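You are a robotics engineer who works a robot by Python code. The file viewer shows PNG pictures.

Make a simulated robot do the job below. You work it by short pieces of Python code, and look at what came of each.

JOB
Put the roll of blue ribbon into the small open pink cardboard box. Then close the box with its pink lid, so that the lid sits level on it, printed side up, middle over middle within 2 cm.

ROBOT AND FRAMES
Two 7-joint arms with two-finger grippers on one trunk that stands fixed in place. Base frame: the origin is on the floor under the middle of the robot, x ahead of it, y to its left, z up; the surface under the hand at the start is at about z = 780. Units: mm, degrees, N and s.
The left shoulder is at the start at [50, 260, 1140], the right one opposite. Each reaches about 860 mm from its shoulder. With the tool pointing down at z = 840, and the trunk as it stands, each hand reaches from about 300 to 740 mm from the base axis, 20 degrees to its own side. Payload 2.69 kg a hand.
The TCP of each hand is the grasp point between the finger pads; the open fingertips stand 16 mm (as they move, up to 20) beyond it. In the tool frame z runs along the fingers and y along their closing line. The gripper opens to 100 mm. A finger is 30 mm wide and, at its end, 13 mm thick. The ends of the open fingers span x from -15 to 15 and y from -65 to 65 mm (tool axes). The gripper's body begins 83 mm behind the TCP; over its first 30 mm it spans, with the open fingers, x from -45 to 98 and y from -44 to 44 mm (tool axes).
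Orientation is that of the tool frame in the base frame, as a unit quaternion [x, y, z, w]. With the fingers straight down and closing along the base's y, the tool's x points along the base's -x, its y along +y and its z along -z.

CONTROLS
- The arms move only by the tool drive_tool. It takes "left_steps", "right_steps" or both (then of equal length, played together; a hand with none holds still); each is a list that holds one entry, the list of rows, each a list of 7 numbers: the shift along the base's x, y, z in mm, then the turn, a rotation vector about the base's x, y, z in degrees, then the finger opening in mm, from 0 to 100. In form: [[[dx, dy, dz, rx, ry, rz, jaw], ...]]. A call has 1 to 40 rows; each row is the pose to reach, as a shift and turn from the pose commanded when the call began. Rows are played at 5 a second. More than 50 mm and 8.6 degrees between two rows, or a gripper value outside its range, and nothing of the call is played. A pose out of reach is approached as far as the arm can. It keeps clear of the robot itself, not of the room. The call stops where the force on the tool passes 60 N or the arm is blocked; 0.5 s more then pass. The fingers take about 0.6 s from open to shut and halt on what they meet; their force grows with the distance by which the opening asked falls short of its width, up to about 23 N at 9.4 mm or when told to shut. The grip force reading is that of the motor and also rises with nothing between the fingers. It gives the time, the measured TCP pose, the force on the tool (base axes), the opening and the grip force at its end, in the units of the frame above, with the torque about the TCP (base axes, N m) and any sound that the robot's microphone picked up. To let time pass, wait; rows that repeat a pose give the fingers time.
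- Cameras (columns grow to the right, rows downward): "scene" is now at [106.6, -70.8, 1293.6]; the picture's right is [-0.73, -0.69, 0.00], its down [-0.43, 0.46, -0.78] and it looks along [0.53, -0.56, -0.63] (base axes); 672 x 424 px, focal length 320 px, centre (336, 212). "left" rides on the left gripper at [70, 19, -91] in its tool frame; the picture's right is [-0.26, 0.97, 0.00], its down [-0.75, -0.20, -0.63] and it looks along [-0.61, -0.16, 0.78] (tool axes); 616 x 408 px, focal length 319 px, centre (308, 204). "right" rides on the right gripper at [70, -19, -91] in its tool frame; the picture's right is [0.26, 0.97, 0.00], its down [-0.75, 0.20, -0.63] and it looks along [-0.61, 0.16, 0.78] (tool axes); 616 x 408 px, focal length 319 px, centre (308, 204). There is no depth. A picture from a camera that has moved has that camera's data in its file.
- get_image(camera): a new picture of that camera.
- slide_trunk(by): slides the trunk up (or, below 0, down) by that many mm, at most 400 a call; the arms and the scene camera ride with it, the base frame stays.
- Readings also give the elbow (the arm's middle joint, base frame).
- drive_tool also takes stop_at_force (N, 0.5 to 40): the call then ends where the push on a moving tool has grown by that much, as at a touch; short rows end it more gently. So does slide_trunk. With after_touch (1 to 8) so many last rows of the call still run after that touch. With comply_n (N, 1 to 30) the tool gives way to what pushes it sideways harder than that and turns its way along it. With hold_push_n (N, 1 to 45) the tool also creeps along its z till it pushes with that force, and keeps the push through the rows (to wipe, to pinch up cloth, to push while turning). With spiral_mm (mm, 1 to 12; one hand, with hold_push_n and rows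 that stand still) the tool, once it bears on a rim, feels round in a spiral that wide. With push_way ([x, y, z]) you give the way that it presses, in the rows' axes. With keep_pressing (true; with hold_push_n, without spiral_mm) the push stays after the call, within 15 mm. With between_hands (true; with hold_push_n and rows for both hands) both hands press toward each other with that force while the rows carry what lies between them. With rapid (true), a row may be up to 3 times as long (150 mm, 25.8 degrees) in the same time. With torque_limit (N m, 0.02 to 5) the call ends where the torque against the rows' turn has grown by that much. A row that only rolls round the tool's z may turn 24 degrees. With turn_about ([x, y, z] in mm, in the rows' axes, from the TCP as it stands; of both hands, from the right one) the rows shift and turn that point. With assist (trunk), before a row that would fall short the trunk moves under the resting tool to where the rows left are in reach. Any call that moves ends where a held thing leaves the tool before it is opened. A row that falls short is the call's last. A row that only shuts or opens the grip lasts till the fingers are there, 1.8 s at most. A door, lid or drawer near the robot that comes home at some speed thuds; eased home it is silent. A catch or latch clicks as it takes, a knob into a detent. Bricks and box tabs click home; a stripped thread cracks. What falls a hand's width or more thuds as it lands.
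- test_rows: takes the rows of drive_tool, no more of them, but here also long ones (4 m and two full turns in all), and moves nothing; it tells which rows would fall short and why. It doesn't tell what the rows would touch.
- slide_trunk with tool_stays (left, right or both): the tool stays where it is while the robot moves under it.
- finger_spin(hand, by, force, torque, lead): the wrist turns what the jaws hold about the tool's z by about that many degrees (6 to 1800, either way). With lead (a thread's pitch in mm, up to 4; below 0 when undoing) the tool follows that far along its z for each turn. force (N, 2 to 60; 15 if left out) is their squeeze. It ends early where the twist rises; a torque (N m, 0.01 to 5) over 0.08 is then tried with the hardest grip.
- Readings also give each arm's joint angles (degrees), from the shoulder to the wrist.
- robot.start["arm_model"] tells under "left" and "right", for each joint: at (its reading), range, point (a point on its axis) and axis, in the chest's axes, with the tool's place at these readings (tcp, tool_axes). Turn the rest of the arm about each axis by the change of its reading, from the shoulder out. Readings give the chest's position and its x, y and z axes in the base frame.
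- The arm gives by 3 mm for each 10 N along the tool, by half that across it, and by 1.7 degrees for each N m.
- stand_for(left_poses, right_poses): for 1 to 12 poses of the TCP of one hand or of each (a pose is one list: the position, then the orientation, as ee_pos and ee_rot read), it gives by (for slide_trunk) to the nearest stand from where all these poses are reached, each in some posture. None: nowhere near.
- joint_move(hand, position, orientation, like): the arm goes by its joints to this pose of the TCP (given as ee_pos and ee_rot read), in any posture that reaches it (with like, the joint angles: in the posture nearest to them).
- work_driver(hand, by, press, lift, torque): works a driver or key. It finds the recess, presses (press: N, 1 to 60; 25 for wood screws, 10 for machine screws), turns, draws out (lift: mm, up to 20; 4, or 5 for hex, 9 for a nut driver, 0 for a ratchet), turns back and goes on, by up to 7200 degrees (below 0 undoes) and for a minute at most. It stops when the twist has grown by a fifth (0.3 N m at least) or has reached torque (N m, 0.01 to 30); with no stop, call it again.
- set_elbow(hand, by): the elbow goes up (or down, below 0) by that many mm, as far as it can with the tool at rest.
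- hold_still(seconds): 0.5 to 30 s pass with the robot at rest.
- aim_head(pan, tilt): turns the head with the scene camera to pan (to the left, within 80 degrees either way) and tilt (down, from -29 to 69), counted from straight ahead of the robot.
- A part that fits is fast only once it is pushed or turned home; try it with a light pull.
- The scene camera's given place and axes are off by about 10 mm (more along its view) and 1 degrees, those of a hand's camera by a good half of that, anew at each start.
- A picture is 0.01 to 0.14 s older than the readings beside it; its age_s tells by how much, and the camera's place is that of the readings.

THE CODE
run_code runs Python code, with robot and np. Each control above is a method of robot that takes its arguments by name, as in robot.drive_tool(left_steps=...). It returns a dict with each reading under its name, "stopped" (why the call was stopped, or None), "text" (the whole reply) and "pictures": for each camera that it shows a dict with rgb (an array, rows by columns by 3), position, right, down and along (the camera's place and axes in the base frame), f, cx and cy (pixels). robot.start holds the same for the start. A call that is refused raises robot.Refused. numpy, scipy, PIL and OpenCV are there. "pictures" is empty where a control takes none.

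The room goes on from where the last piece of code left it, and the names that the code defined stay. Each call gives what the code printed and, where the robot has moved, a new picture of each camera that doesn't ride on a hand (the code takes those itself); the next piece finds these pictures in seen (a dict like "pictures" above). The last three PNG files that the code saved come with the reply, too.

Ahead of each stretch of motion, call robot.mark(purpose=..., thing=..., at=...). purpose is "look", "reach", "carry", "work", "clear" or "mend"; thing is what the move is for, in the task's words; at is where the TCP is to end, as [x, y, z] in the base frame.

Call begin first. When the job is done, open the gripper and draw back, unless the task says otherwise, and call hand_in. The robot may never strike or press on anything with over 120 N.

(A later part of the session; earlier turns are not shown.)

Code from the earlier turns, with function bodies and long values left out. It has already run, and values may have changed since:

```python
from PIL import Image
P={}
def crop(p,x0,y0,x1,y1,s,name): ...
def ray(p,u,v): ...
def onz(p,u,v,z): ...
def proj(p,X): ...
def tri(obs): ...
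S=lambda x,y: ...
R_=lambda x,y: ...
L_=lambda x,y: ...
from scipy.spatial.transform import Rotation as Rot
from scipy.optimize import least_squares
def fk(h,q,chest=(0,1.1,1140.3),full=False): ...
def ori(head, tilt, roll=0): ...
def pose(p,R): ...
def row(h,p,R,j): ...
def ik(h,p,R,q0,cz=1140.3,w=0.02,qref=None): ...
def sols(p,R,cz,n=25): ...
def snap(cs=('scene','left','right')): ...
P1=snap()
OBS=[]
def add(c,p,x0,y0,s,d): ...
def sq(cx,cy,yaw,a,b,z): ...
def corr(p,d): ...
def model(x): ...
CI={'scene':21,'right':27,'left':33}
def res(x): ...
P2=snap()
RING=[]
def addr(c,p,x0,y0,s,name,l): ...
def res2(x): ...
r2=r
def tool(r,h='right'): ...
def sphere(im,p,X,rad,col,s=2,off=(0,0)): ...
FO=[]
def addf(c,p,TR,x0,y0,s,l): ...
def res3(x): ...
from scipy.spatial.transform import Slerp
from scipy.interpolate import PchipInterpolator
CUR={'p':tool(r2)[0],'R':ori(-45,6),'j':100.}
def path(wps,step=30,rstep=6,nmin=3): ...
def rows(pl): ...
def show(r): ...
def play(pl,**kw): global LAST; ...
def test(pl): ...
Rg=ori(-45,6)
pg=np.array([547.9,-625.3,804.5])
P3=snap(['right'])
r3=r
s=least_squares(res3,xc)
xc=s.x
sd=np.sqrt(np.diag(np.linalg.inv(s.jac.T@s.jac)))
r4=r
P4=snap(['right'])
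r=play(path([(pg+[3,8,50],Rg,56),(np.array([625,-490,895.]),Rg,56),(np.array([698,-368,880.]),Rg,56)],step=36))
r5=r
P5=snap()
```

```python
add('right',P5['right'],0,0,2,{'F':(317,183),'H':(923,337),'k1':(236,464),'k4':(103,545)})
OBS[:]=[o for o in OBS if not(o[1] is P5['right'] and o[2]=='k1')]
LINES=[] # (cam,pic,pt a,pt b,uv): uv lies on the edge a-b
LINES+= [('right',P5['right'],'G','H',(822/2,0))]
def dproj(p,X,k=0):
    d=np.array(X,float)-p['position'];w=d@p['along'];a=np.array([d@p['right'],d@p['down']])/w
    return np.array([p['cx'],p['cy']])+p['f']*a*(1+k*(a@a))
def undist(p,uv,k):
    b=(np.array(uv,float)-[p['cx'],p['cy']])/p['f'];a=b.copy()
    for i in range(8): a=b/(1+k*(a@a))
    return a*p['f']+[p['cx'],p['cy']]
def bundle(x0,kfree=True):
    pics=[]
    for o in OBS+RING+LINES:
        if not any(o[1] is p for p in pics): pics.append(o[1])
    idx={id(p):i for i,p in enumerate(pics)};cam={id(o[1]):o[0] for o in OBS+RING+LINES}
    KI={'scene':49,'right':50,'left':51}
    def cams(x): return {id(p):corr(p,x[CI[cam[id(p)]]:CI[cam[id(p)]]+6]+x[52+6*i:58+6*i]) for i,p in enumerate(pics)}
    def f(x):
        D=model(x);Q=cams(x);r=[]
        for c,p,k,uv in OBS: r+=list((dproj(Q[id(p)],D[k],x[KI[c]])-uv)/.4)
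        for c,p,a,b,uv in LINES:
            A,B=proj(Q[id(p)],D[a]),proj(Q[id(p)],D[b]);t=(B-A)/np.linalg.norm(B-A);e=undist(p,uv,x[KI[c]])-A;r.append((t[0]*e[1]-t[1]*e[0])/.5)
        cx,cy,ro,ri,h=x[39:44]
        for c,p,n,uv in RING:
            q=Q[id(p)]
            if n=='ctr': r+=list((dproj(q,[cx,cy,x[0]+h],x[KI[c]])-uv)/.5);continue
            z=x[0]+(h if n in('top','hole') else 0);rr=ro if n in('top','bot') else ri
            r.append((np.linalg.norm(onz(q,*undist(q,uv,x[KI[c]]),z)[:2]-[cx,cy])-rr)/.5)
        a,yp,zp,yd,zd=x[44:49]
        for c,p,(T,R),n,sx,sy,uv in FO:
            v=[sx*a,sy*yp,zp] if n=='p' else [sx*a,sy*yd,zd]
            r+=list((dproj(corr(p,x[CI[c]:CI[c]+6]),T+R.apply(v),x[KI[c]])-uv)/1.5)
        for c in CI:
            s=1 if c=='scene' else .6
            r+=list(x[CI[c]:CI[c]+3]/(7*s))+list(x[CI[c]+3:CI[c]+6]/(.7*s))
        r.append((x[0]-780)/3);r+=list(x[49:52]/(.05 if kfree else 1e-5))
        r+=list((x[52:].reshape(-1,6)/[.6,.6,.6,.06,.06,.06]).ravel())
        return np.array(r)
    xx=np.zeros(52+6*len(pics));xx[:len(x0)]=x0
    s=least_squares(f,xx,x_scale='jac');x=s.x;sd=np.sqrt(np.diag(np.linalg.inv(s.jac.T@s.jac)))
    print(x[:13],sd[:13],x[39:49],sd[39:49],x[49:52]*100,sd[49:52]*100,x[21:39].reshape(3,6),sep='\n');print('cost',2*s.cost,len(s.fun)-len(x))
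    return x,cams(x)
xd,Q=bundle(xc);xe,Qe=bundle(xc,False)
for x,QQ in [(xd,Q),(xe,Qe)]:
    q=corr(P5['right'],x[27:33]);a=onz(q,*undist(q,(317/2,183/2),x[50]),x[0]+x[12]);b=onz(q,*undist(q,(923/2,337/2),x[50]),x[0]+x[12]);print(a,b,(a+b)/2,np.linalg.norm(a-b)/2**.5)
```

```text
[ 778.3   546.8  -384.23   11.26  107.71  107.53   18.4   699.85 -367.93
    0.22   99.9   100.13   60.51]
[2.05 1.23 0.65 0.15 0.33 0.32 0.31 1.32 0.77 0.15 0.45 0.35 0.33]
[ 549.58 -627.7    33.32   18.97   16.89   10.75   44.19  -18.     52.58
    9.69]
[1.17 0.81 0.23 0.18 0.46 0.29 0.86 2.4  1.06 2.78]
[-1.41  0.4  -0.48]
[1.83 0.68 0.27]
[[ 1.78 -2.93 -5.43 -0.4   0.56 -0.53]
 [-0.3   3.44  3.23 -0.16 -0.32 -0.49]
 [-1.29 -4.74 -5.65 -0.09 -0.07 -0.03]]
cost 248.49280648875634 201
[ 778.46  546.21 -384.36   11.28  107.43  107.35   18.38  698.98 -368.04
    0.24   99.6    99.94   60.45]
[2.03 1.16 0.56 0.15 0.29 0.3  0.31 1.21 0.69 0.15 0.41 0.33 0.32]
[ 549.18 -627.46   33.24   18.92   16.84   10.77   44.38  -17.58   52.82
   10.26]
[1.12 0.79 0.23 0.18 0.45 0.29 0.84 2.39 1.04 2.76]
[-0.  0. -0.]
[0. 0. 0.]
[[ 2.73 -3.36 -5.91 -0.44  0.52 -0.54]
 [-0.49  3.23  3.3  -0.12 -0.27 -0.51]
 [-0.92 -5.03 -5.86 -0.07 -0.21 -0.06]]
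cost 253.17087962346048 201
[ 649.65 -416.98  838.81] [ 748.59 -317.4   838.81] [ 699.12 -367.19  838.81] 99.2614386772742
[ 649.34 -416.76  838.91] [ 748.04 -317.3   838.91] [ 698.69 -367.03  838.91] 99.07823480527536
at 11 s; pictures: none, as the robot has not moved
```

```python
CAL={c:xe[CI[c]:CI[c]+6].copy() for c in CI}
pb=np.array([699.8,-366.9,0])
r=play(path([(pb+[-.6,.6,856],Rg,56),(pb+[0,0,813],Rg,56)],step=16))
r=play([(pb+[0,0,z],Rg,56) for z in (810.5,808.5,807,805.8,804.8)],stop_at_force=2.5);r6=r
P6=snap()
Image.fromarray(P6['right']['rgb']).resize((1232,816),Image.BICUBIC).save('right.png')
crop(P6['scene'],165,85,325,235,6,'c.png')
```

```text
stopped None t 12.2
  ee_pos [698.3, -368.0, 811.2];  ee_rot [0.381, 0.923, -0.02, 0.047];  wrist_force [0.3, -0.6, -0.1];  torque [-0.04, 0.01, 0.01];  finger_gap 67.3;  finger_force 22.5;  joint angles [88.0, 21.8, -90.7, 27.3, 85.8, -84.1, 50.8];  elbow [363.3, -362.6, 1027.4]; chest [0.5, -0.4, 1040.2]
["right joints allow a turn about the tool's z of: [120.0, -220.0]"]
stopped stopped in row 3 (right hand): the force on the tool changed by as much as was asked; the commanded pose now lies on the row's line, as far along as the tool got t 13.3
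  ee_pos [699.3, -368.2, 810.2];  ee_rot [0.381, 0.923, -0.02, 0.047];  wrist_force [-0.3, 0.7, 0.5];  torque [-0.04, 0.0, 0.0];  finger_gap 67.3;  finger_force 22.5;  joint angles [87.8, 21.4, -90.6, 26.6, 85.7, -83.8, 50.5];  elbow [364.1, -365.0, 1027.9]; chest [0.5, -0.3, 1040.1]
["right joints allow a turn about the tool's z of: [120.0, -220.0]", "stopped in row 3 (right hand): the force on the tool changed by as much as was asked; the commanded pose now lies on the row's line, as far along as the tool got"]
at 13 s; pictures: scene, right.png, c.png
```

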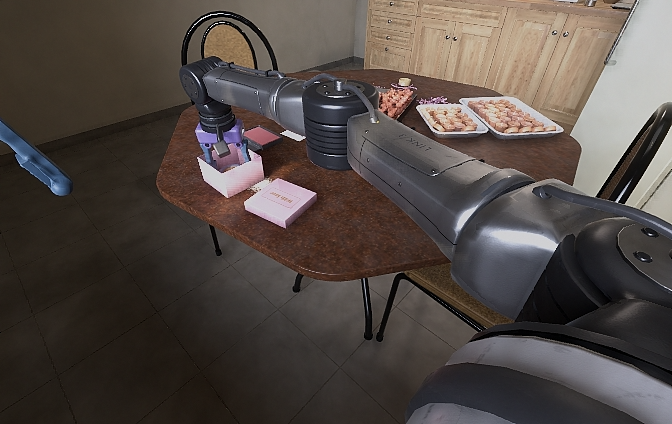

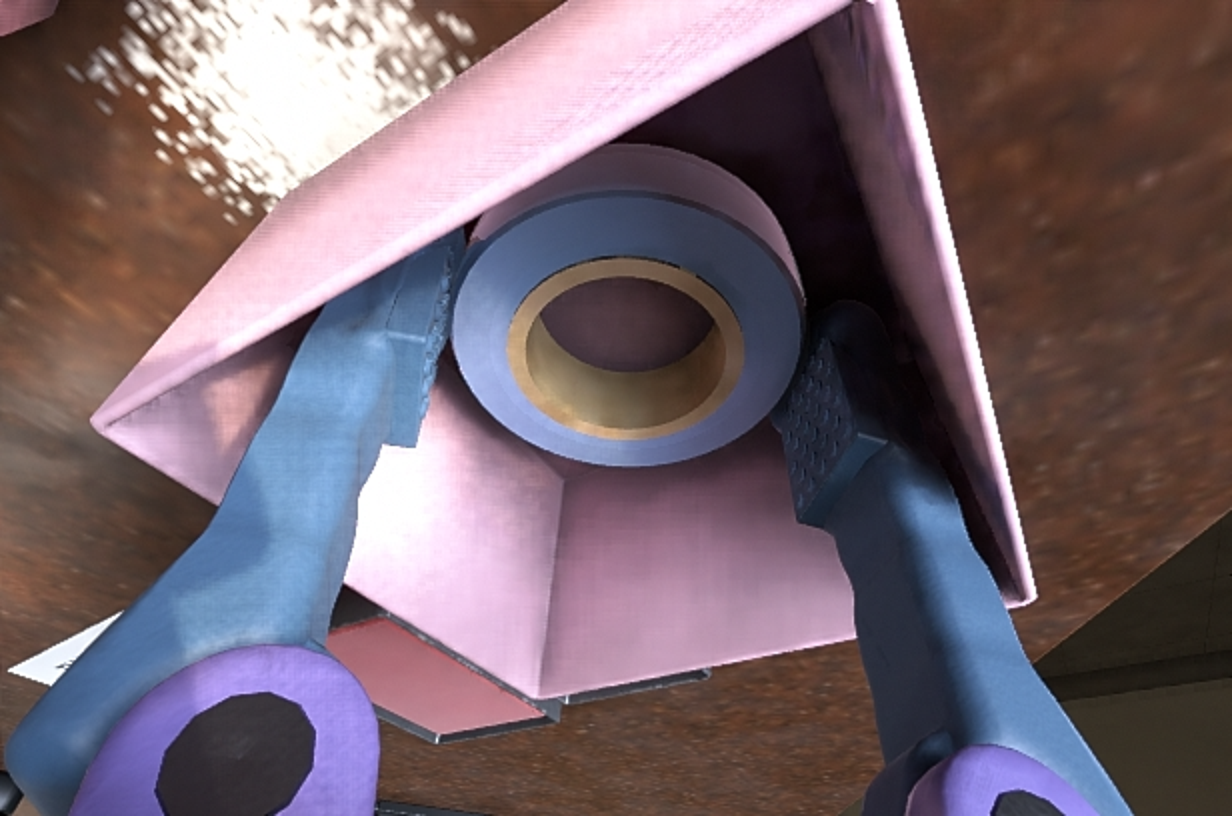

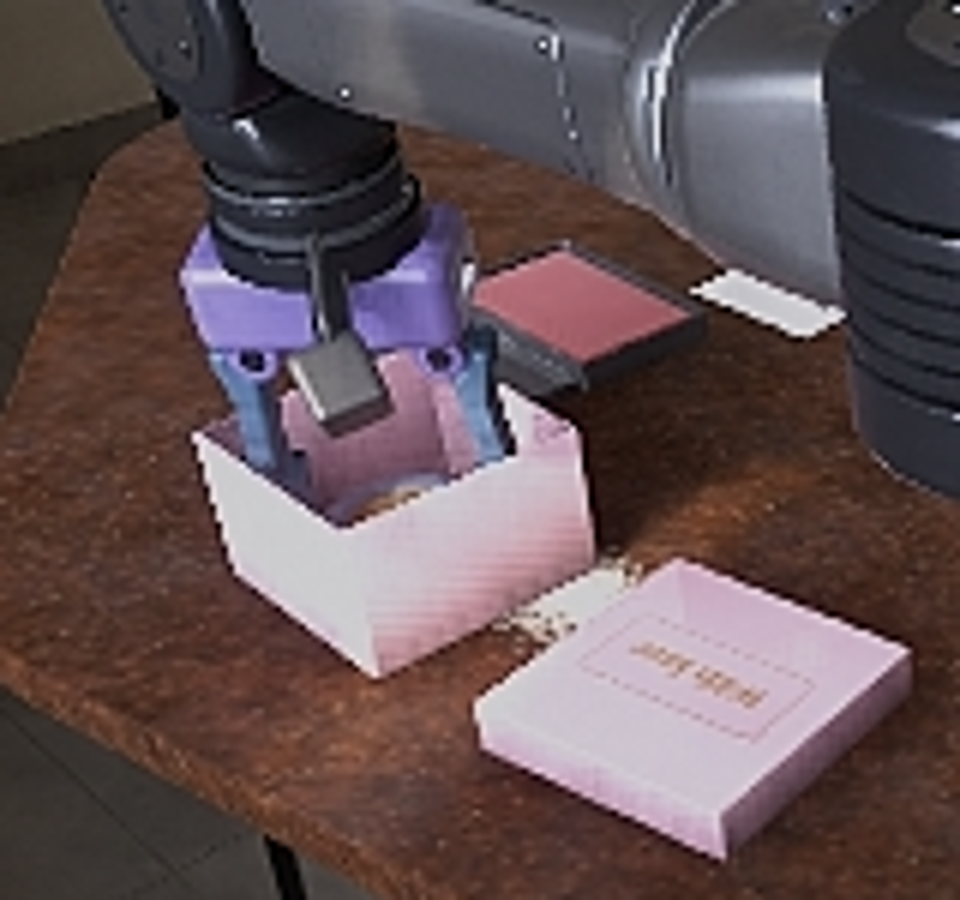

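```python
p0=CUR['p'].copy()
robot.mark(purpose='clear',thing='roll of blue ribbon',at=[697,-366,885])
r=play([(p0,Rg,74)])
Rl=ori(-78.7,0)
pl=path([(p0+[-.5,.5,40],Rg,74),(p0+[-3,2,72],Rg,74)],step=25)
r=play(pl);r7=r
P7=snap(['right'])
Image.fromarray(P7['right']['rgb']).resize((1232,816),Image.BICUBIC).save('right0.png')
robot.mark(purpose='reach',thing='pink lid',at=[551,-405,870])
pl=path([(np.array([650,-376,895.]),ori(-55,4),84),(np.array([548,-392,865.]),Rl,100)],step=32)
test(pl)
r=play(pl);r8=r
P8=snap()
Image.fromarray(P8['right']['rgb']).resize((1232,816),Image.BICUBIC).save('right.png')
Image.fromarray(P8['left']['rgb']).resize((1232,816),Image.BICUBIC).save('left.png')
```

```text
stopped None t 14.0
  ee_pos [699.5, -367.5, 808.3];  ee_rot [0.381, 0.923, -0.02, 0.047];  wrist_force [-0.2, 0.1, 0.5];  torque [-0.02, 0.0, 0.0];  finger_gap 73.8;  finger_force 0.1;  joint angles [87.7, 21.4, -90.5, 26.6, 85.6, -83.8, 50.5];  elbow [363.4, -363.0, 1027.8]; chest [0.5, -0.3, 1040.2]
["right joints allow a turn about the tool's z of: [120.0, -220.0]"]
stopped None t 15.5
  ee_pos [696.7, -365.3, 879.5];  ee_rot [0.381, 0.923, -0.02, 0.047];  wrist_force [0.1, -0.6, 0.4];  torque [0.02, 0.03, -0.03];  finger_gap 73.8;  finger_force 0.1;  joint angles [93.7, 22.0, -88.5, 28.3, 84.4, -90.8, 51.0];  elbow [364.9, -365.6, 1059.8]; chest [0.6, -0.3, 1040.2]
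["right joints allow a turn about the tool's z of: [120.0, -220.0]"]
every row is in reach
stopped None t 17.5
  ee_pos [547.5, -391.9, 863.2];  ee_rot [0.636, 0.772, -0.001, 0.002];  wrist_force [-0.7, 0.1, 0.4];  torque [-0.03, -0.03, -0.01];  finger_gap 99.9;  finger_force 0.2;  joint angles [92.1, 55.2, -88.3, 82.5, 90.4, -93.6, 106.2];  elbow [250.7, -519.6, 1048.2]; chest [-0.9, 0.3, 1039.9]
["right joints allow a turn about the tool's z of: [60.0, -270.0]"]
at 17 s; pictures: scene, right0.png, right.png, left.png
```

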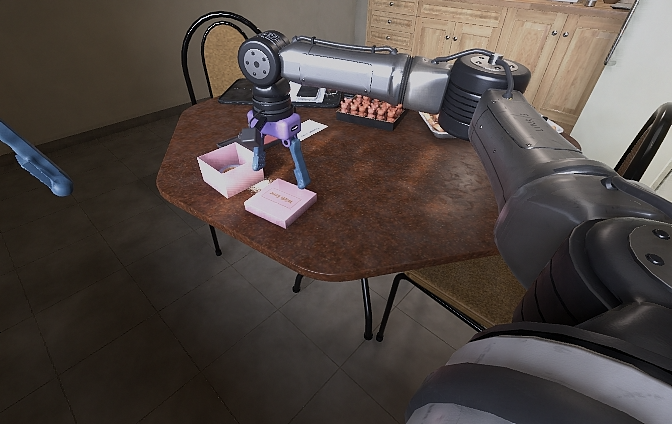

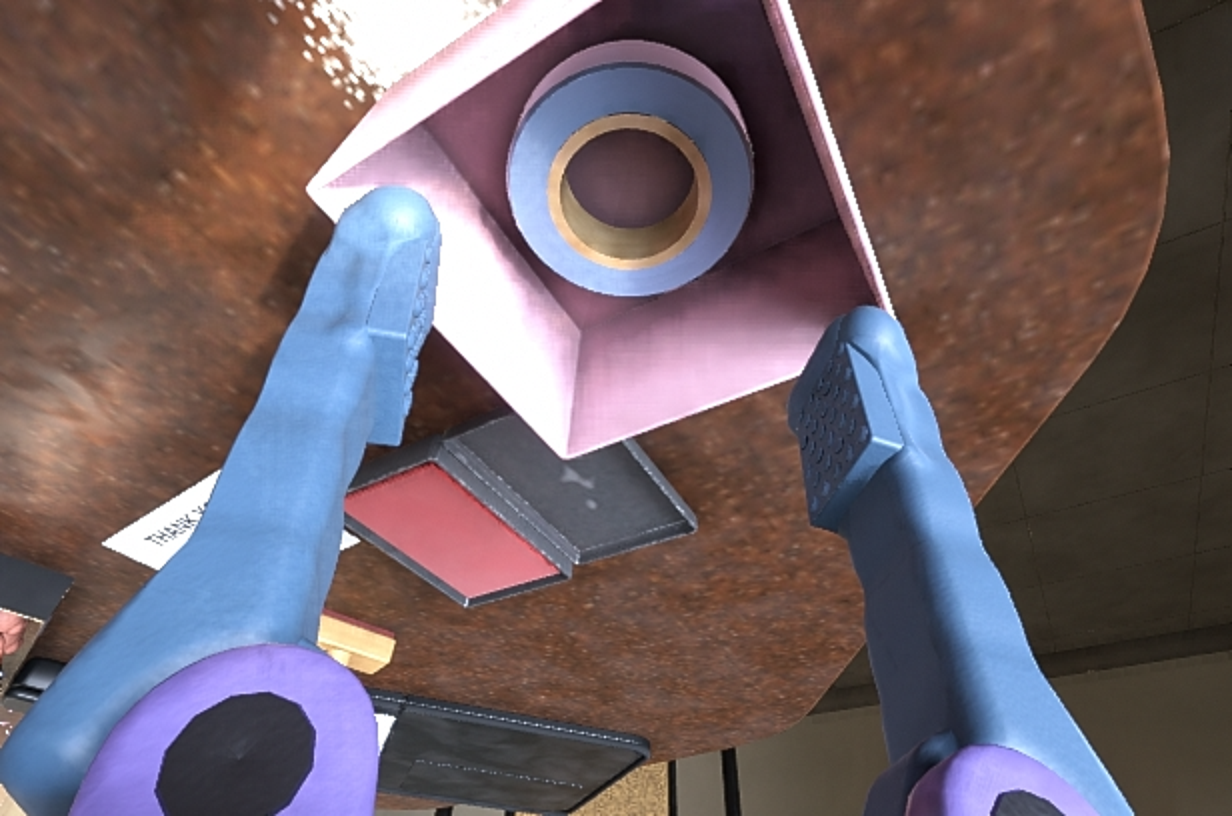

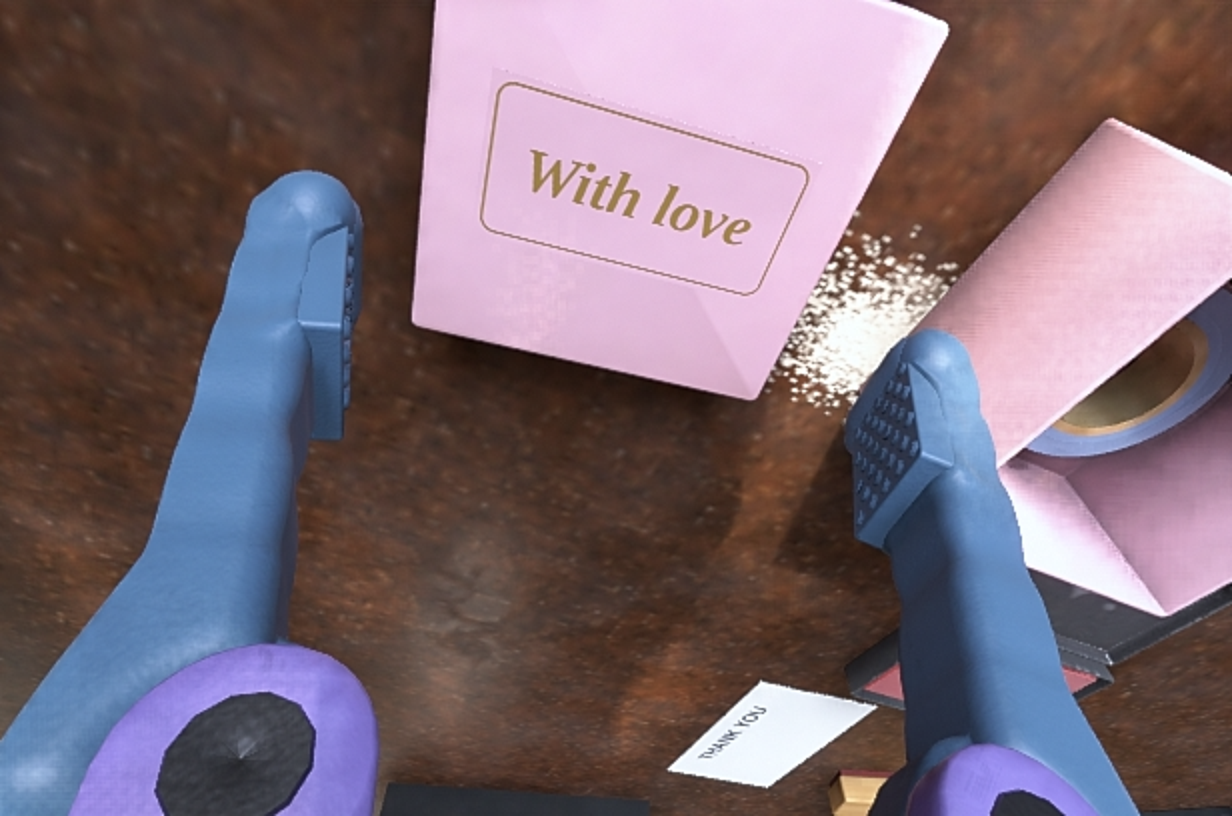

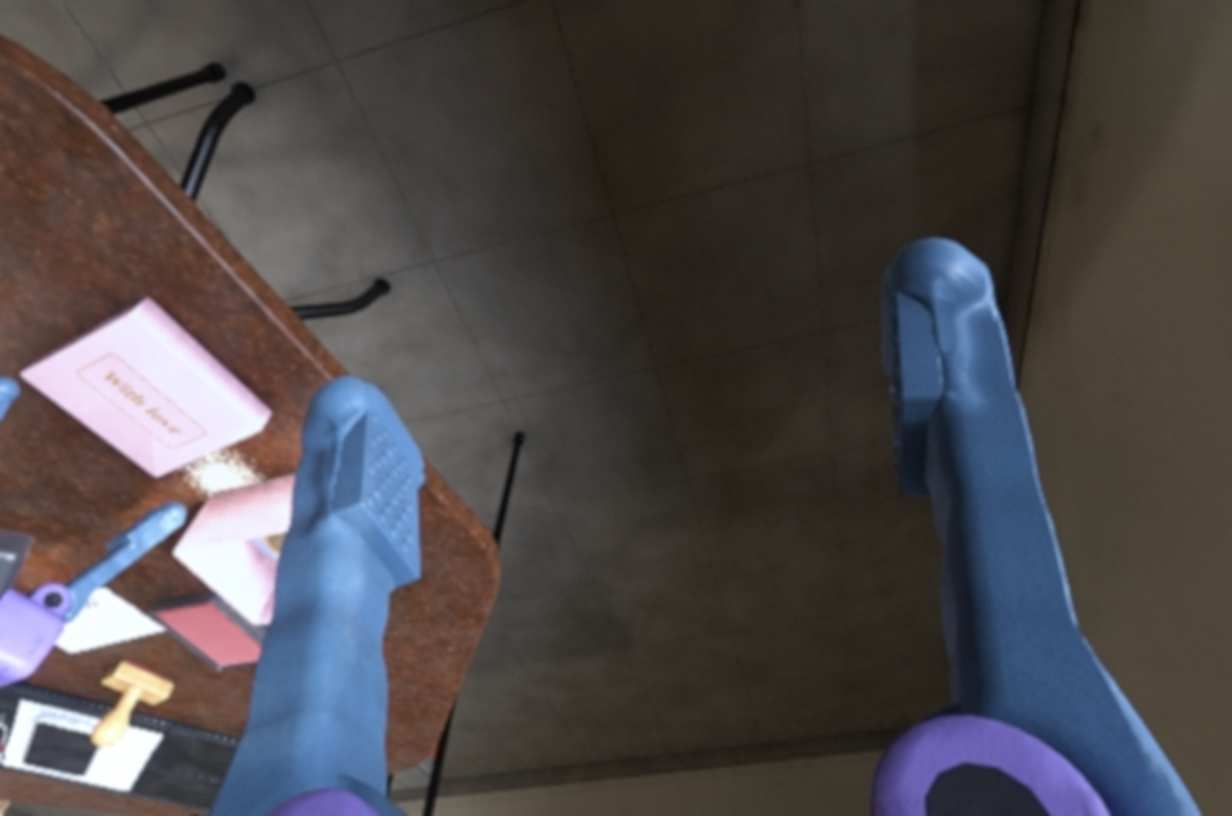

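```python
from scipy.ndimage import map_coordinates
def edgepts(p,a,b,n=6,w=3.5,ch=None):
    g=p['rgb'].astype(float);g=g.mean(2) if ch is None else g[...,ch]
    a=np.array(a,float);b=np.array(b,float);t=(b-a)/np.linalg.norm(b-a);nn=np.array([-t[1],t[0]]);out=[]
    ss=np.arange(-w,w+.01,.1)
    for u in np.linspace(0,1,n):
        c=a+(b-a)*u;prof=0
        for k in np.arange(-3,3.1,.5):
            pts=c+k*t+ss[:,None]*nn;prof=prof+map_coordinates(g,[pts[:,1]-.5,pts[:,0]-.5],order=1,mode='nearest')
        d=np.abs(prof[14:]-prof[:-14]);i=np.argmax(d);out.append(c+nn*ss[i+7])
    return out
def addl(c,p,A,B,a,b,s=2,n=4):
    for uv in edgepts(p,np.array(a)/s,np.array(b)/s,n): LINES.append((c,p,A,B,tuple(uv)))
p=P8['right']
addl('right',p,'B','C',(413,305),(435,15));addl('right',p,'A','B',(435,329),(735,398));addl('right',p,'A','D',(865,195),(938,50));addl('right',p,'C','D',(905,7),(935,19),n=2)
add('right',p,0,0,2,{'A':(754,402),'g':(1110,116),'E':(1164,617),'k1':(761,681),'k2':(879,706),'k3':(768,787),'k4':(666,770)})
p=P7['right']
add('right',p,0,0,2,{'F':(304,188),'E':(566,459),'k4':(101,544)})
addl('right',p,'E','F',(445,338),(550,443));addl('right',p,'E','H',(590,451),(790,380));addl('right',p,'G','H',(793,12),(886,292))
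p=P6['right']
addl('right',p,'G','H',(900,20),(1030,570));addl('right',p,'E','H',(570,695),(840,641));addl('right',p,'E','F',(115,443),(205,497),n=2);addl('right',p,'E','F',(360,592),(520,689),n=3)
xe,Qe=bundle(xe[:52],False)
xd,Qd=bundle(xe[:52],True)
```

```text
[ 778.04  547.5  -385.03   11.04  107.23  107.42   18.36  699.93 -368.48
    0.24   99.83   99.75   60.68]
[1.96 0.64 0.42 0.11 0.22 0.23 0.29 0.7  0.5  0.11 0.31 0.25 0.25]
[ 549.87 -627.86   33.15   18.87   16.77   10.61   43.73  -17.85   52.02
    9.52]
[0.72 0.61 0.21 0.17 0.44 0.24 0.52 2.1  0.68 2.29]
[-0.  0. -0.]
[0. 0. 0.]
[[ 1.14 -3.88 -5.24 -0.45  0.62 -0.5 ]
 [-0.47  3.34  4.52 -0.2  -0.31 -0.42]
 [-0.79 -4.75 -4.4  -0.14 -0.26 -0.02]]
cost 322.1566345381475 260
[ 778.08  547.47 -384.91   11.03  107.31  107.5    18.36  700.04 -368.36
    0.23   99.97   99.86   60.68]
[1.97 0.65 0.44 0.12 0.25 0.24 0.3  0.7  0.51 0.11 0.32 0.26 0.26]
[ 549.82 -627.88   33.18   18.88   16.76   10.63   43.76  -17.93   52.05
    9.45]
[0.72 0.62 0.22 0.17 0.44 0.24 0.53 2.11 0.69 2.31]
[-1.95 -0.01 -0.27]
[1.72 0.3  0.24]
[[ 0.33 -3.3  -3.82 -0.41  0.67 -0.5 ]
 [-0.43  3.37  4.34 -0.21 -0.31 -0.41]
 [-0.99 -4.71 -4.48 -0.15 -0.19  0.  ]]
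cost 319.5403585047868 260
at 17 s; pictures: none, as the robot has not moved
```

```python
CAL={c:xe[CI[c]:CI[c]+6].copy() for c in CI};ZT=xe[0]
# camera in the tool frame (mean over readings)
cp=[];cm=[]
for rr,PP in [(robot.start,P),(r2,P2),(r3,P3),(r4,P4),(r5,P5),(r6,P6),(r7,P7),(r8,P8)]:
    T,R=tool(rr);p=PP['right'];cp.append(R.inv().apply(p['position']-T));cm.append([R.inv().apply(p[k]) for k in('right','down','along')])
print(np.array(cp))
cm=np.mean(cm,0)
CT=corr(dict(position=np.mean(cp,0),right=cm[0],down=cm[1],along=cm[2],f=318.7,cx=308.,cy=204.),CAL['right']);print(CT)
def onx(uv,x):
    o,d=ray(CT,*uv);return o+d*(x-o[0])/d[0]
for g,l in [(100,[(341.7,325.3),(346.7,224),(923,452),(911,364.3)]),(83.3,[(387,331),(398,230),(889,441),(868,349)]),(69,[(421,338),(446,238),(857,430),(830,336)])]:
    q=[onx(np.array(uv)/2,10.6) for uv in l];pr=np.array([(q[2][1]-q[0][1])/2,(q[2][2]+q[0][2])/2]);di=np.array([(q[3][1]-q[1][1])/2,(q[3][2]+q[1][2])/2])
    print(g,pr,di,np.degrees(np.arctan2(*(di-pr))))
for x in (12,14,16): print('hub',onx((235/2,757/2),x),onx((1030/2,825/2),x))
print('edge')
for p,l in [(P5['right'],[(1170,0),(1185,70),(1195,150),(1170,260),(1100,375),(975,525)]),(P7['right'],[(1140,0),(1160,80)]),(P1['right'],[(810,290),(790,355),(760,455),(730,552),(715,600),(823,215),(800,125),(722,0)])]:
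    for uv in l: print(onz(Qe[id(p)],uv[0]/2,uv[1]/2,ZT))
    print()
p=P1['left']
for uv in [(105,108),(190,200),(300,320),(345,372),(430,465),(490,532)]: print(onz(Qe[id(p)],uv[0]/2,uv[1]/2,ZT),onz(Qe[id(p)],uv[0]/2,uv[1]/2,ZT-25))
crop(P1['left'],40,40,200,200,6,'l.png');crop(P8['scene'],150,150,400,300,5,'c.png')
```

```text
[[ 70.18 -20.5  -91.26]
 [ 69.75 -20.55 -92.48]
 [ 68.47 -20.21 -91.93]
 [ 68.8  -19.85 -90.86]
 [ 70.84 -19.51 -90.94]
 [ 71.75 -19.84 -90.97]
 [ 70.03 -19.78 -93.21]
 [ 68.72 -18.42 -91.82]]
{'position': array([ 64.44, -18.89, -90.28]), 'right': array([0.26, 0.97, 0.01]), 'down': array([-0.75,  0.21, -0.63]), 'along': array([-0.61,  0.16,  0.77]), 'f': 318.7, 'cx': 308.0, 'cy': 204.0}
100 [ 44.   -17.03] [52.45 10.44] 17.095818078528797
83.3 [ 38.35 -16.09] [44.32 12.51] 11.778948808034807
69 [ 33.47 -15.52] [36.6  13.92] 6.0717486975289106
hub [ 12.   -32.58 -71.45] [ 12.    32.81 -69.67]
hub [ 14.   -32.05 -72.17] [ 14.    30.83 -70.45]
hub [ 16.   -31.53 -72.89] [ 16.    28.86 -71.24]
edge
[ 728.78 -239.82  778.04]
[ 748.76 -236.23  778.04]
[ 774.3  -233.16  778.04]
[ 811.79 -238.43  778.04]
[ 856.31 -259.61  778.04]
[ 936.52 -315.06  778.04]

[ 726.8  -240.63  778.04]
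[ 750.27 -236.28  778.04]

[ 411.62 -295.4   778.04]
[ 460.95 -286.41  778.04]
[ 553.76 -268.89  778.04]
[ 671.86 -247.4   778.04]
[ 744.74 -234.3   778.04]
[ 364.44 -309.97  778.04]
[ 322.   -344.72  778.04]
[ 279.41 -405.71  778.04]

[ 383.43 -285.65  778.04] [ 384.53 -305.45  753.04]
[ 437.36 -275.27  778.04] [ 442.21 -294.35  753.04]
[ 524.6  -258.99  778.04] [ 535.52 -276.94  753.04]
[ 569.84 -252.27  778.04] [ 583.9  -269.74  753.04]
[ 667.73 -234.4   778.04] [ 688.6  -250.64  753.04]
[ 755.02 -219.46  778.04] [ 781.96 -234.65  753.04]
at 17 s; pictures: l.png, c.png
```

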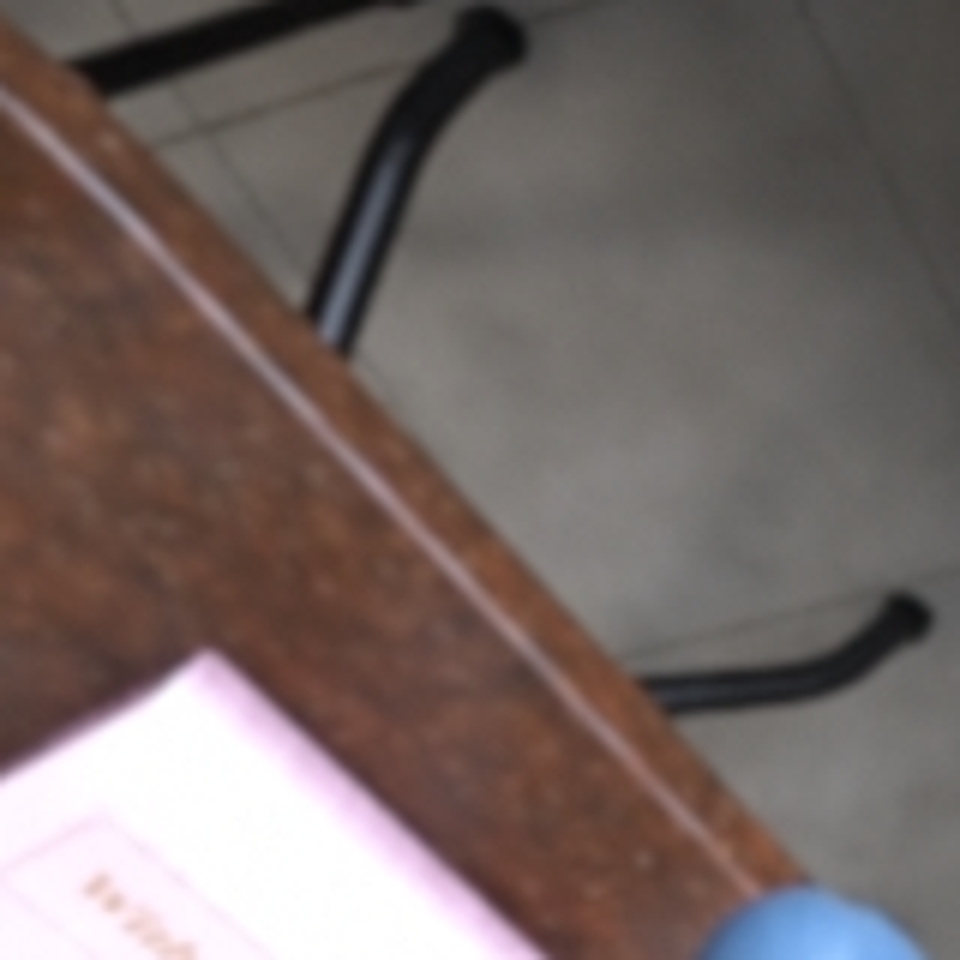

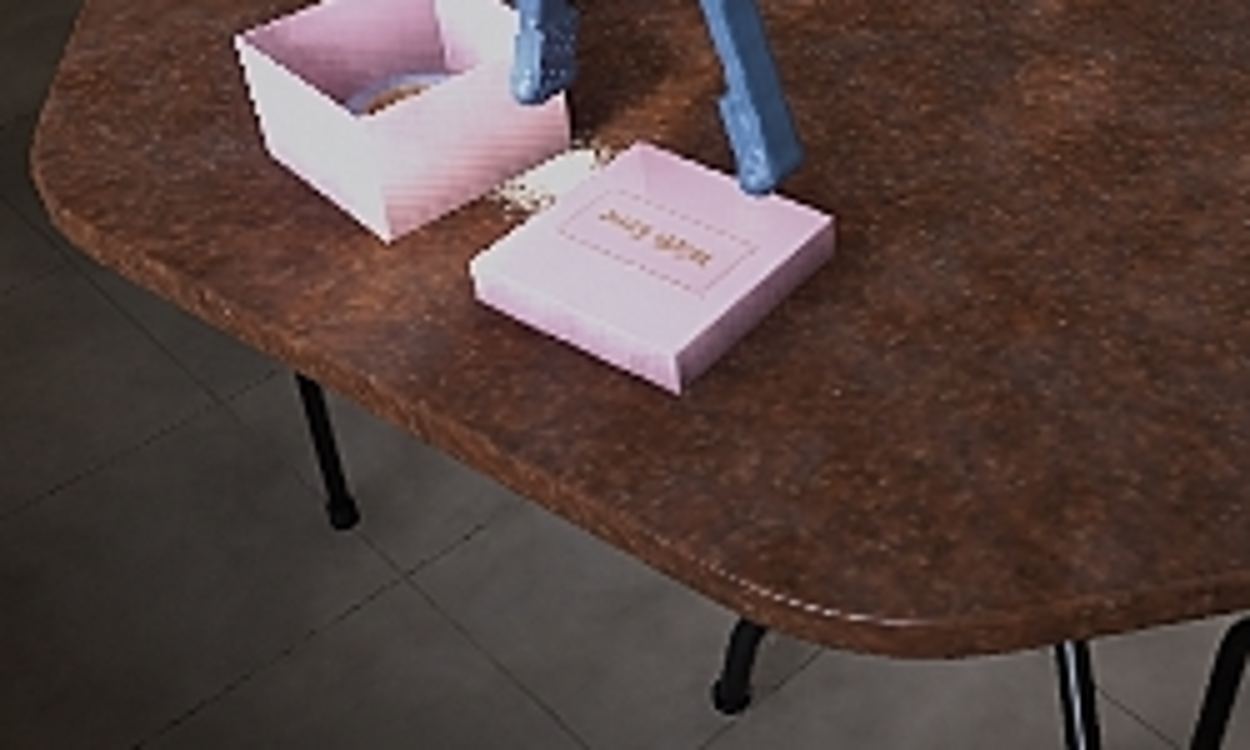

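```python
Lc=np.array([547.5,-385,0]);u=np.array([np.cos(np.radians(101)),np.sin(np.radians(101)),0]);Z=np.array([0,0,1.])
Rl=ori(-79,0)
robot.mark(purpose='reach',thing='pink lid',at=list(Lc-77*u+804*Z))
r=play(path([(Lc-68*u+840*Z,Rl,62),(Lc-79*u+818*Z,Rl,56),(Lc-77*u+804*Z,Rl,56)],step=22))
P9=snap(['right']);r9=r
Image.fromarray(P9['right']['rgb']).resize((1232,816),Image.BICUBIC).save('right0.png')
if not r['stopped'] and np.linalg.norm(r['right_wrist_force'])<3:
    robot.mark(purpose='work',thing='pink lid',at=list(Lc+22*u+804*Z))
    r=play(path([(Lc+22*u+804*Z,Rl,56)],step=11));r10=r
    P10=snap()
    Image.fromarray(P10['right']['rgb']).resize((1232,816),Image.BICUBIC).save('right.png')
    crop(P10['left'],40,110,220,290,6,'l.png')
```

```text
stopped None t 19.2
  ee_pos [559.9, -460.2, 803.1];  ee_rot [0.636, 0.772, -0.001, 0.0];  wrist_force [0.0, -0.3, 0.4];  torque [-0.03, -0.04, -0.01];  finger_gap 56.9;  finger_force 0.1;  joint angles [85.3, 56.6, -88.1, 72.0, 88.1, -87.4, 94.3];  elbow [248.6, -524.3, 1023.9]; chest [-0.8, 0.2, 1039.9]
["right joints allow a turn about the tool's z of: [70.0, -260.0]"]
stopped None t 21.7
  ee_pos [544.9, -362.5, 803.9];  ee_rot [0.636, 0.772, -0.001, 0.0];  wrist_force [0.4, -0.3, 0.3];  torque [0.02, 0.02, -0.02];  finger_gap 56.9;  finger_force 0.1;  joint angles [86.7, 53.5, -90.1, 85.3, 88.1, -87.2, 110.8];  elbow [261.4, -512.2, 1024.5]; chest [0.4, -0.4, 1037.7]
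["right joints allow a turn about the tool's z of: [60.0, -280.0]"]
at 22 s; pictures: scene, right0.png, right.png, l.png
```

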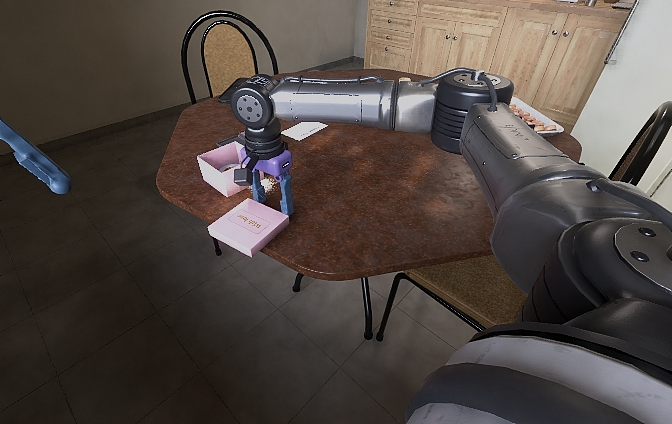

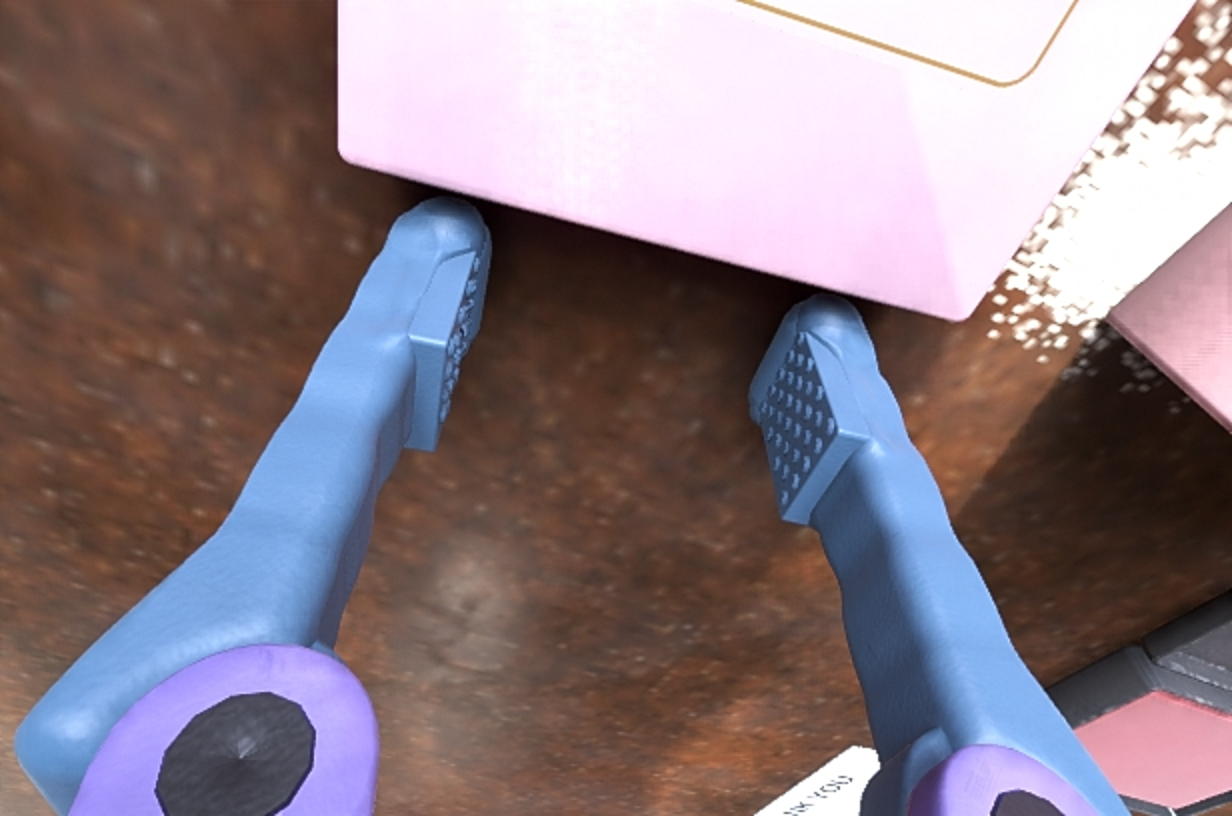

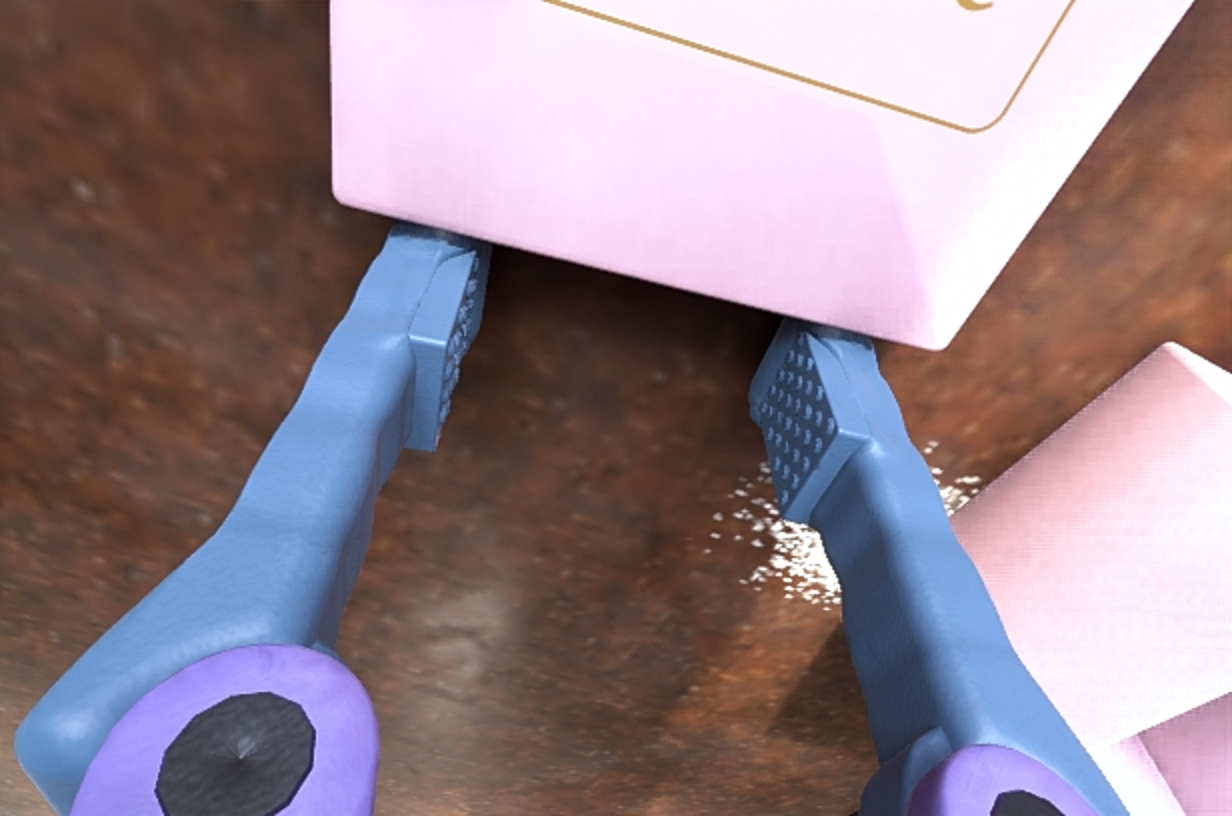

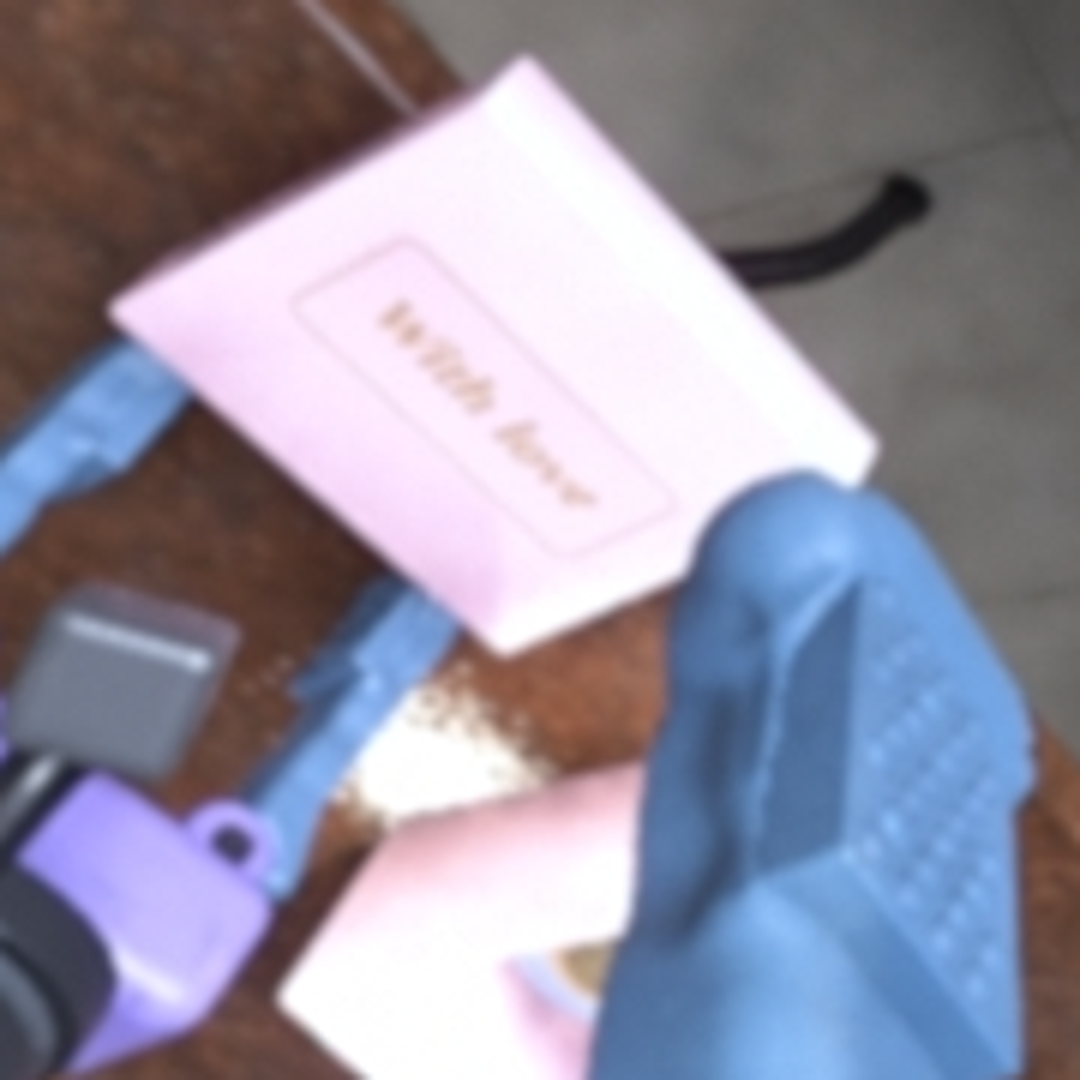

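```python
def C_(PP,c='right'): return corr(PP[c],CAL[c])
def fitlid(obsl,obsp,x0,free=(0,1,3)):
    # x: centre of the lid's bottom plane, yaw, two tilts
    def pts(x):
        R=Rot.from_rotvec(np.radians([x[4],x[5],0]))*Rot.from_euler('z',x[3],degrees=True);D={}
        for n,(i,j) in zip('ABCD',[(1,-1),(-1,-1),(-1,1),(1,1)]):
            D[n]=x[:3]+R.apply([i*53.5,j*53.5,18.2]);D[n.lower()]=x[:3]+R.apply([i*53.5,j*53.5,0])
        return D
    def f(y):
        x=np.array(x0,float);x[list(free)]=y;D=pts(x);r=[]
        for p,k,uv in obsp: r+=list(proj(p,D[k])-uv)
        for p,a,b,uv in obsl:
            o,d=ray(p,*uv);n=np.cross(D[a]-o,D[b]-o);r.append(p['f']*(n@d)/np.linalg.norm(n))
        return np.array(r)
    s=least_squares(f,np.array(x0,float)[list(free)]);x=np.array(x0,float);x[list(free)]=s.x
    print('fit',x,'rms',np.sqrt(np.mean(s.fun**2)));return x,pts(x)
def el(p,A,B,a,b,s=2,n=4,**k): return [(p,A,B,uv) for uv in edgepts(p,np.array(a)/s,np.array(b)/s,n,**k)]
p=C_(P10)
xl,DL=fitlid(el(p,'B','C',(331,15),(333,175))+el(p,'A','B',(510,245),(770,308))+el(p,'A','D',(960,325),(1175,25)),[],[530,-296,ZT,11,0,0])
print(DL['c'],'overhang',(DL['c'][:2]-[461,-286.4])@[-.182,.983])
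p=C_(P10,'left');fitlid([],[(p,k,np.array([40+x/6,110+y/6])) for k,(x,y) in {'B':(105,310),'A':(503,660),'c':(526,52),'d':(882,446)}.items()],xl)
Re=ori(-34,90,-90);Re2=ori(-34,90,90)
for cz in (1160,):
  for ro in (-90,90):
    print(cz,ro,'edge');sols(DL['c']+[0,0,9],ori(-34,90,ro),cz,16)
    print('box');sols([645,-313,868],ori(-45,77,ro),cz,16)
```

```text
fit [ 531.32 -293.43  778.04   11.1     0.      0.  ] rms 0.17736060545707136
[ 468.52 -251.23  778.04] overhang 33.204723417296336
fit [ 530.96 -295.56  778.04   11.52    0.      0.  ] rms 0.5749832281640744
1160 -90 edge
   [  36.18   31.77  -93.27   96.05  -43.96 -109.21   23.95] [ 220.84 -415.72  924.36]
   [  25.11   31.11  -78.66   96.05  -54.26 -101.83   17.33] [ 177.68 -412.63  896.61]
   [ 14.36  27.95 -64.15  96.05 -63.82 -93.12  12.07] [ 132.78 -397.7   871.58]
   [-10.56   2.16 -23.25  96.05 -95.06 -57.53   5.33] [   7.55 -263.42  832.15]
   [ -12.9    -4.23  -16.95   96.06 -101.92  -50.59    6.61] [  -4.77 -228.7   835.35]
   [  14.83   28.15  -64.8    96.02  116.6    93.53 -167.69] [ 134.81 -398.63  872.61]
box
   [ 22.92  -1.15 -13.77  80.11 -64.13 -63.97 -21.26] [ 196.3  -247.47  863.73]
   [ 22.81 -22.86  13.25  80.11 -86.32 -42.31 -28.33] [ 186.51 -134.91  885.59]
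   [ 22.84 -23.    13.45  80.1  -86.51 -42.15 -28.32] [ 186.56 -134.22  885.93]
   [  94.18   12.71 -147.     80.1  -143.73   85.18 -126.12] [ 374.67 -320.98 1166.84]
   [  94.18   12.72 -147.     80.1  -143.75   85.17 -126.11] [ 374.66 -321.02 1166.83]
   [  51.97   28.65  -75.     80.08  161.88   92.38 -169.17] [ 288.55 -400.17  979.88]
   [ 32.46  17.27 -40.88  80.08 137.06  81.18 172.  ] [ 233.95 -344.38  898.92]
   [ 21.99  -5.94  -7.88  80.08 111.11  59.35 156.51] [ 191.15 -222.02  863.31]
   [ 22.85 -23.    13.45  80.08  93.51  42.16 151.66] [ 186.58 -134.22  885.94]
1160 90 edge
   [  36.03   31.78  -93.07   96.06  -44.12 -109.12 -156.16] [ 220.27 -415.78  923.98]
   [  27.06   31.41  -81.24   96.06  -52.52 -103.23 -161.61] [ 185.44 -414.04  901.36]
   [  10.12   25.88  -58.23   96.06  -67.73  -89.08 -169.75] [ 113.79 -387.66  862.24]
   [ -13.94   -8.06  -13.38   96.05 -106.41  -46.64 -172.  ] [  -9.72 -208.04  838.82]
   [ -13.99   -8.22  -13.23   96.07 -106.56  -46.47 -172.  ] [  -9.92 -207.15  839.  ]
   [ -15.73  -23.      0.22   96.07 -128.61  -32.84 -160.9 ] [ -13.13 -130.    862.16]
   [ -15.73  -23.      0.23   96.06 -128.63  -32.85 -160.88] [ -13.12 -130.    862.16]
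   [ 24.7   31.05 -78.12  96.05 125.38 101.53  17.13] [ 176.03 -412.34  895.65]
   [ -6.53   9.88 -31.76  96.04  92.85  66.46   5.15] [  29.67 -305.12  833.26]
box
   [  90.98   16.91 -139.81   80.11   30.29  -88.12 -130.62] [ 369.7  -342.58 1150.14]
   [  48.84   27.78  -69.96   80.11  -21.68  -91.38 -172.  ] [ 280.86 -396.12  967.17]
   [ 32.51  17.33 -40.94  80.12 -42.86 -81.23 172.  ] [ 234.1  -344.65  899.11]
   [ 32.5   17.31 -40.93  80.11 -42.87 -81.23 172.  ] [ 234.09 -344.59  899.09]
   [  81.43   24.66 -121.92   80.11 -164.     92.91   38.19] [ 351.97 -381.19 1103.72]
   [  81.42   24.65 -121.9    80.1  -164.     92.92   38.18] [ 351.97 -381.17 1103.68]
   [ 33.55  18.42 -43.09  80.09 138.73  82.24  -6.8 ] [ 237.53 -350.22  903.48]
   [ 21.83  -7.24  -6.3   80.09 109.82  58.08 -24.05] [ 190.04 -215.12  863.72]
   [ 21.75 -16.7    5.27  80.09 100.38  48.69 -27.23] [ 185.79 -165.81  873.29]
   [ 22.85 -23.    13.45  80.07  93.47  42.16 -28.28] [ 186.58 -134.22  885.94]
   [ 22.85 -23.    13.45  80.06  93.45  42.16 -28.28] [ 186.6  -134.22  885.95]
   [ 22.84 -23.    13.45  80.09  93.48  42.14 -28.3 ] [ 186.55 -134.22  885.93]
at 22 s; pictures: none, as the robot has not moved
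```

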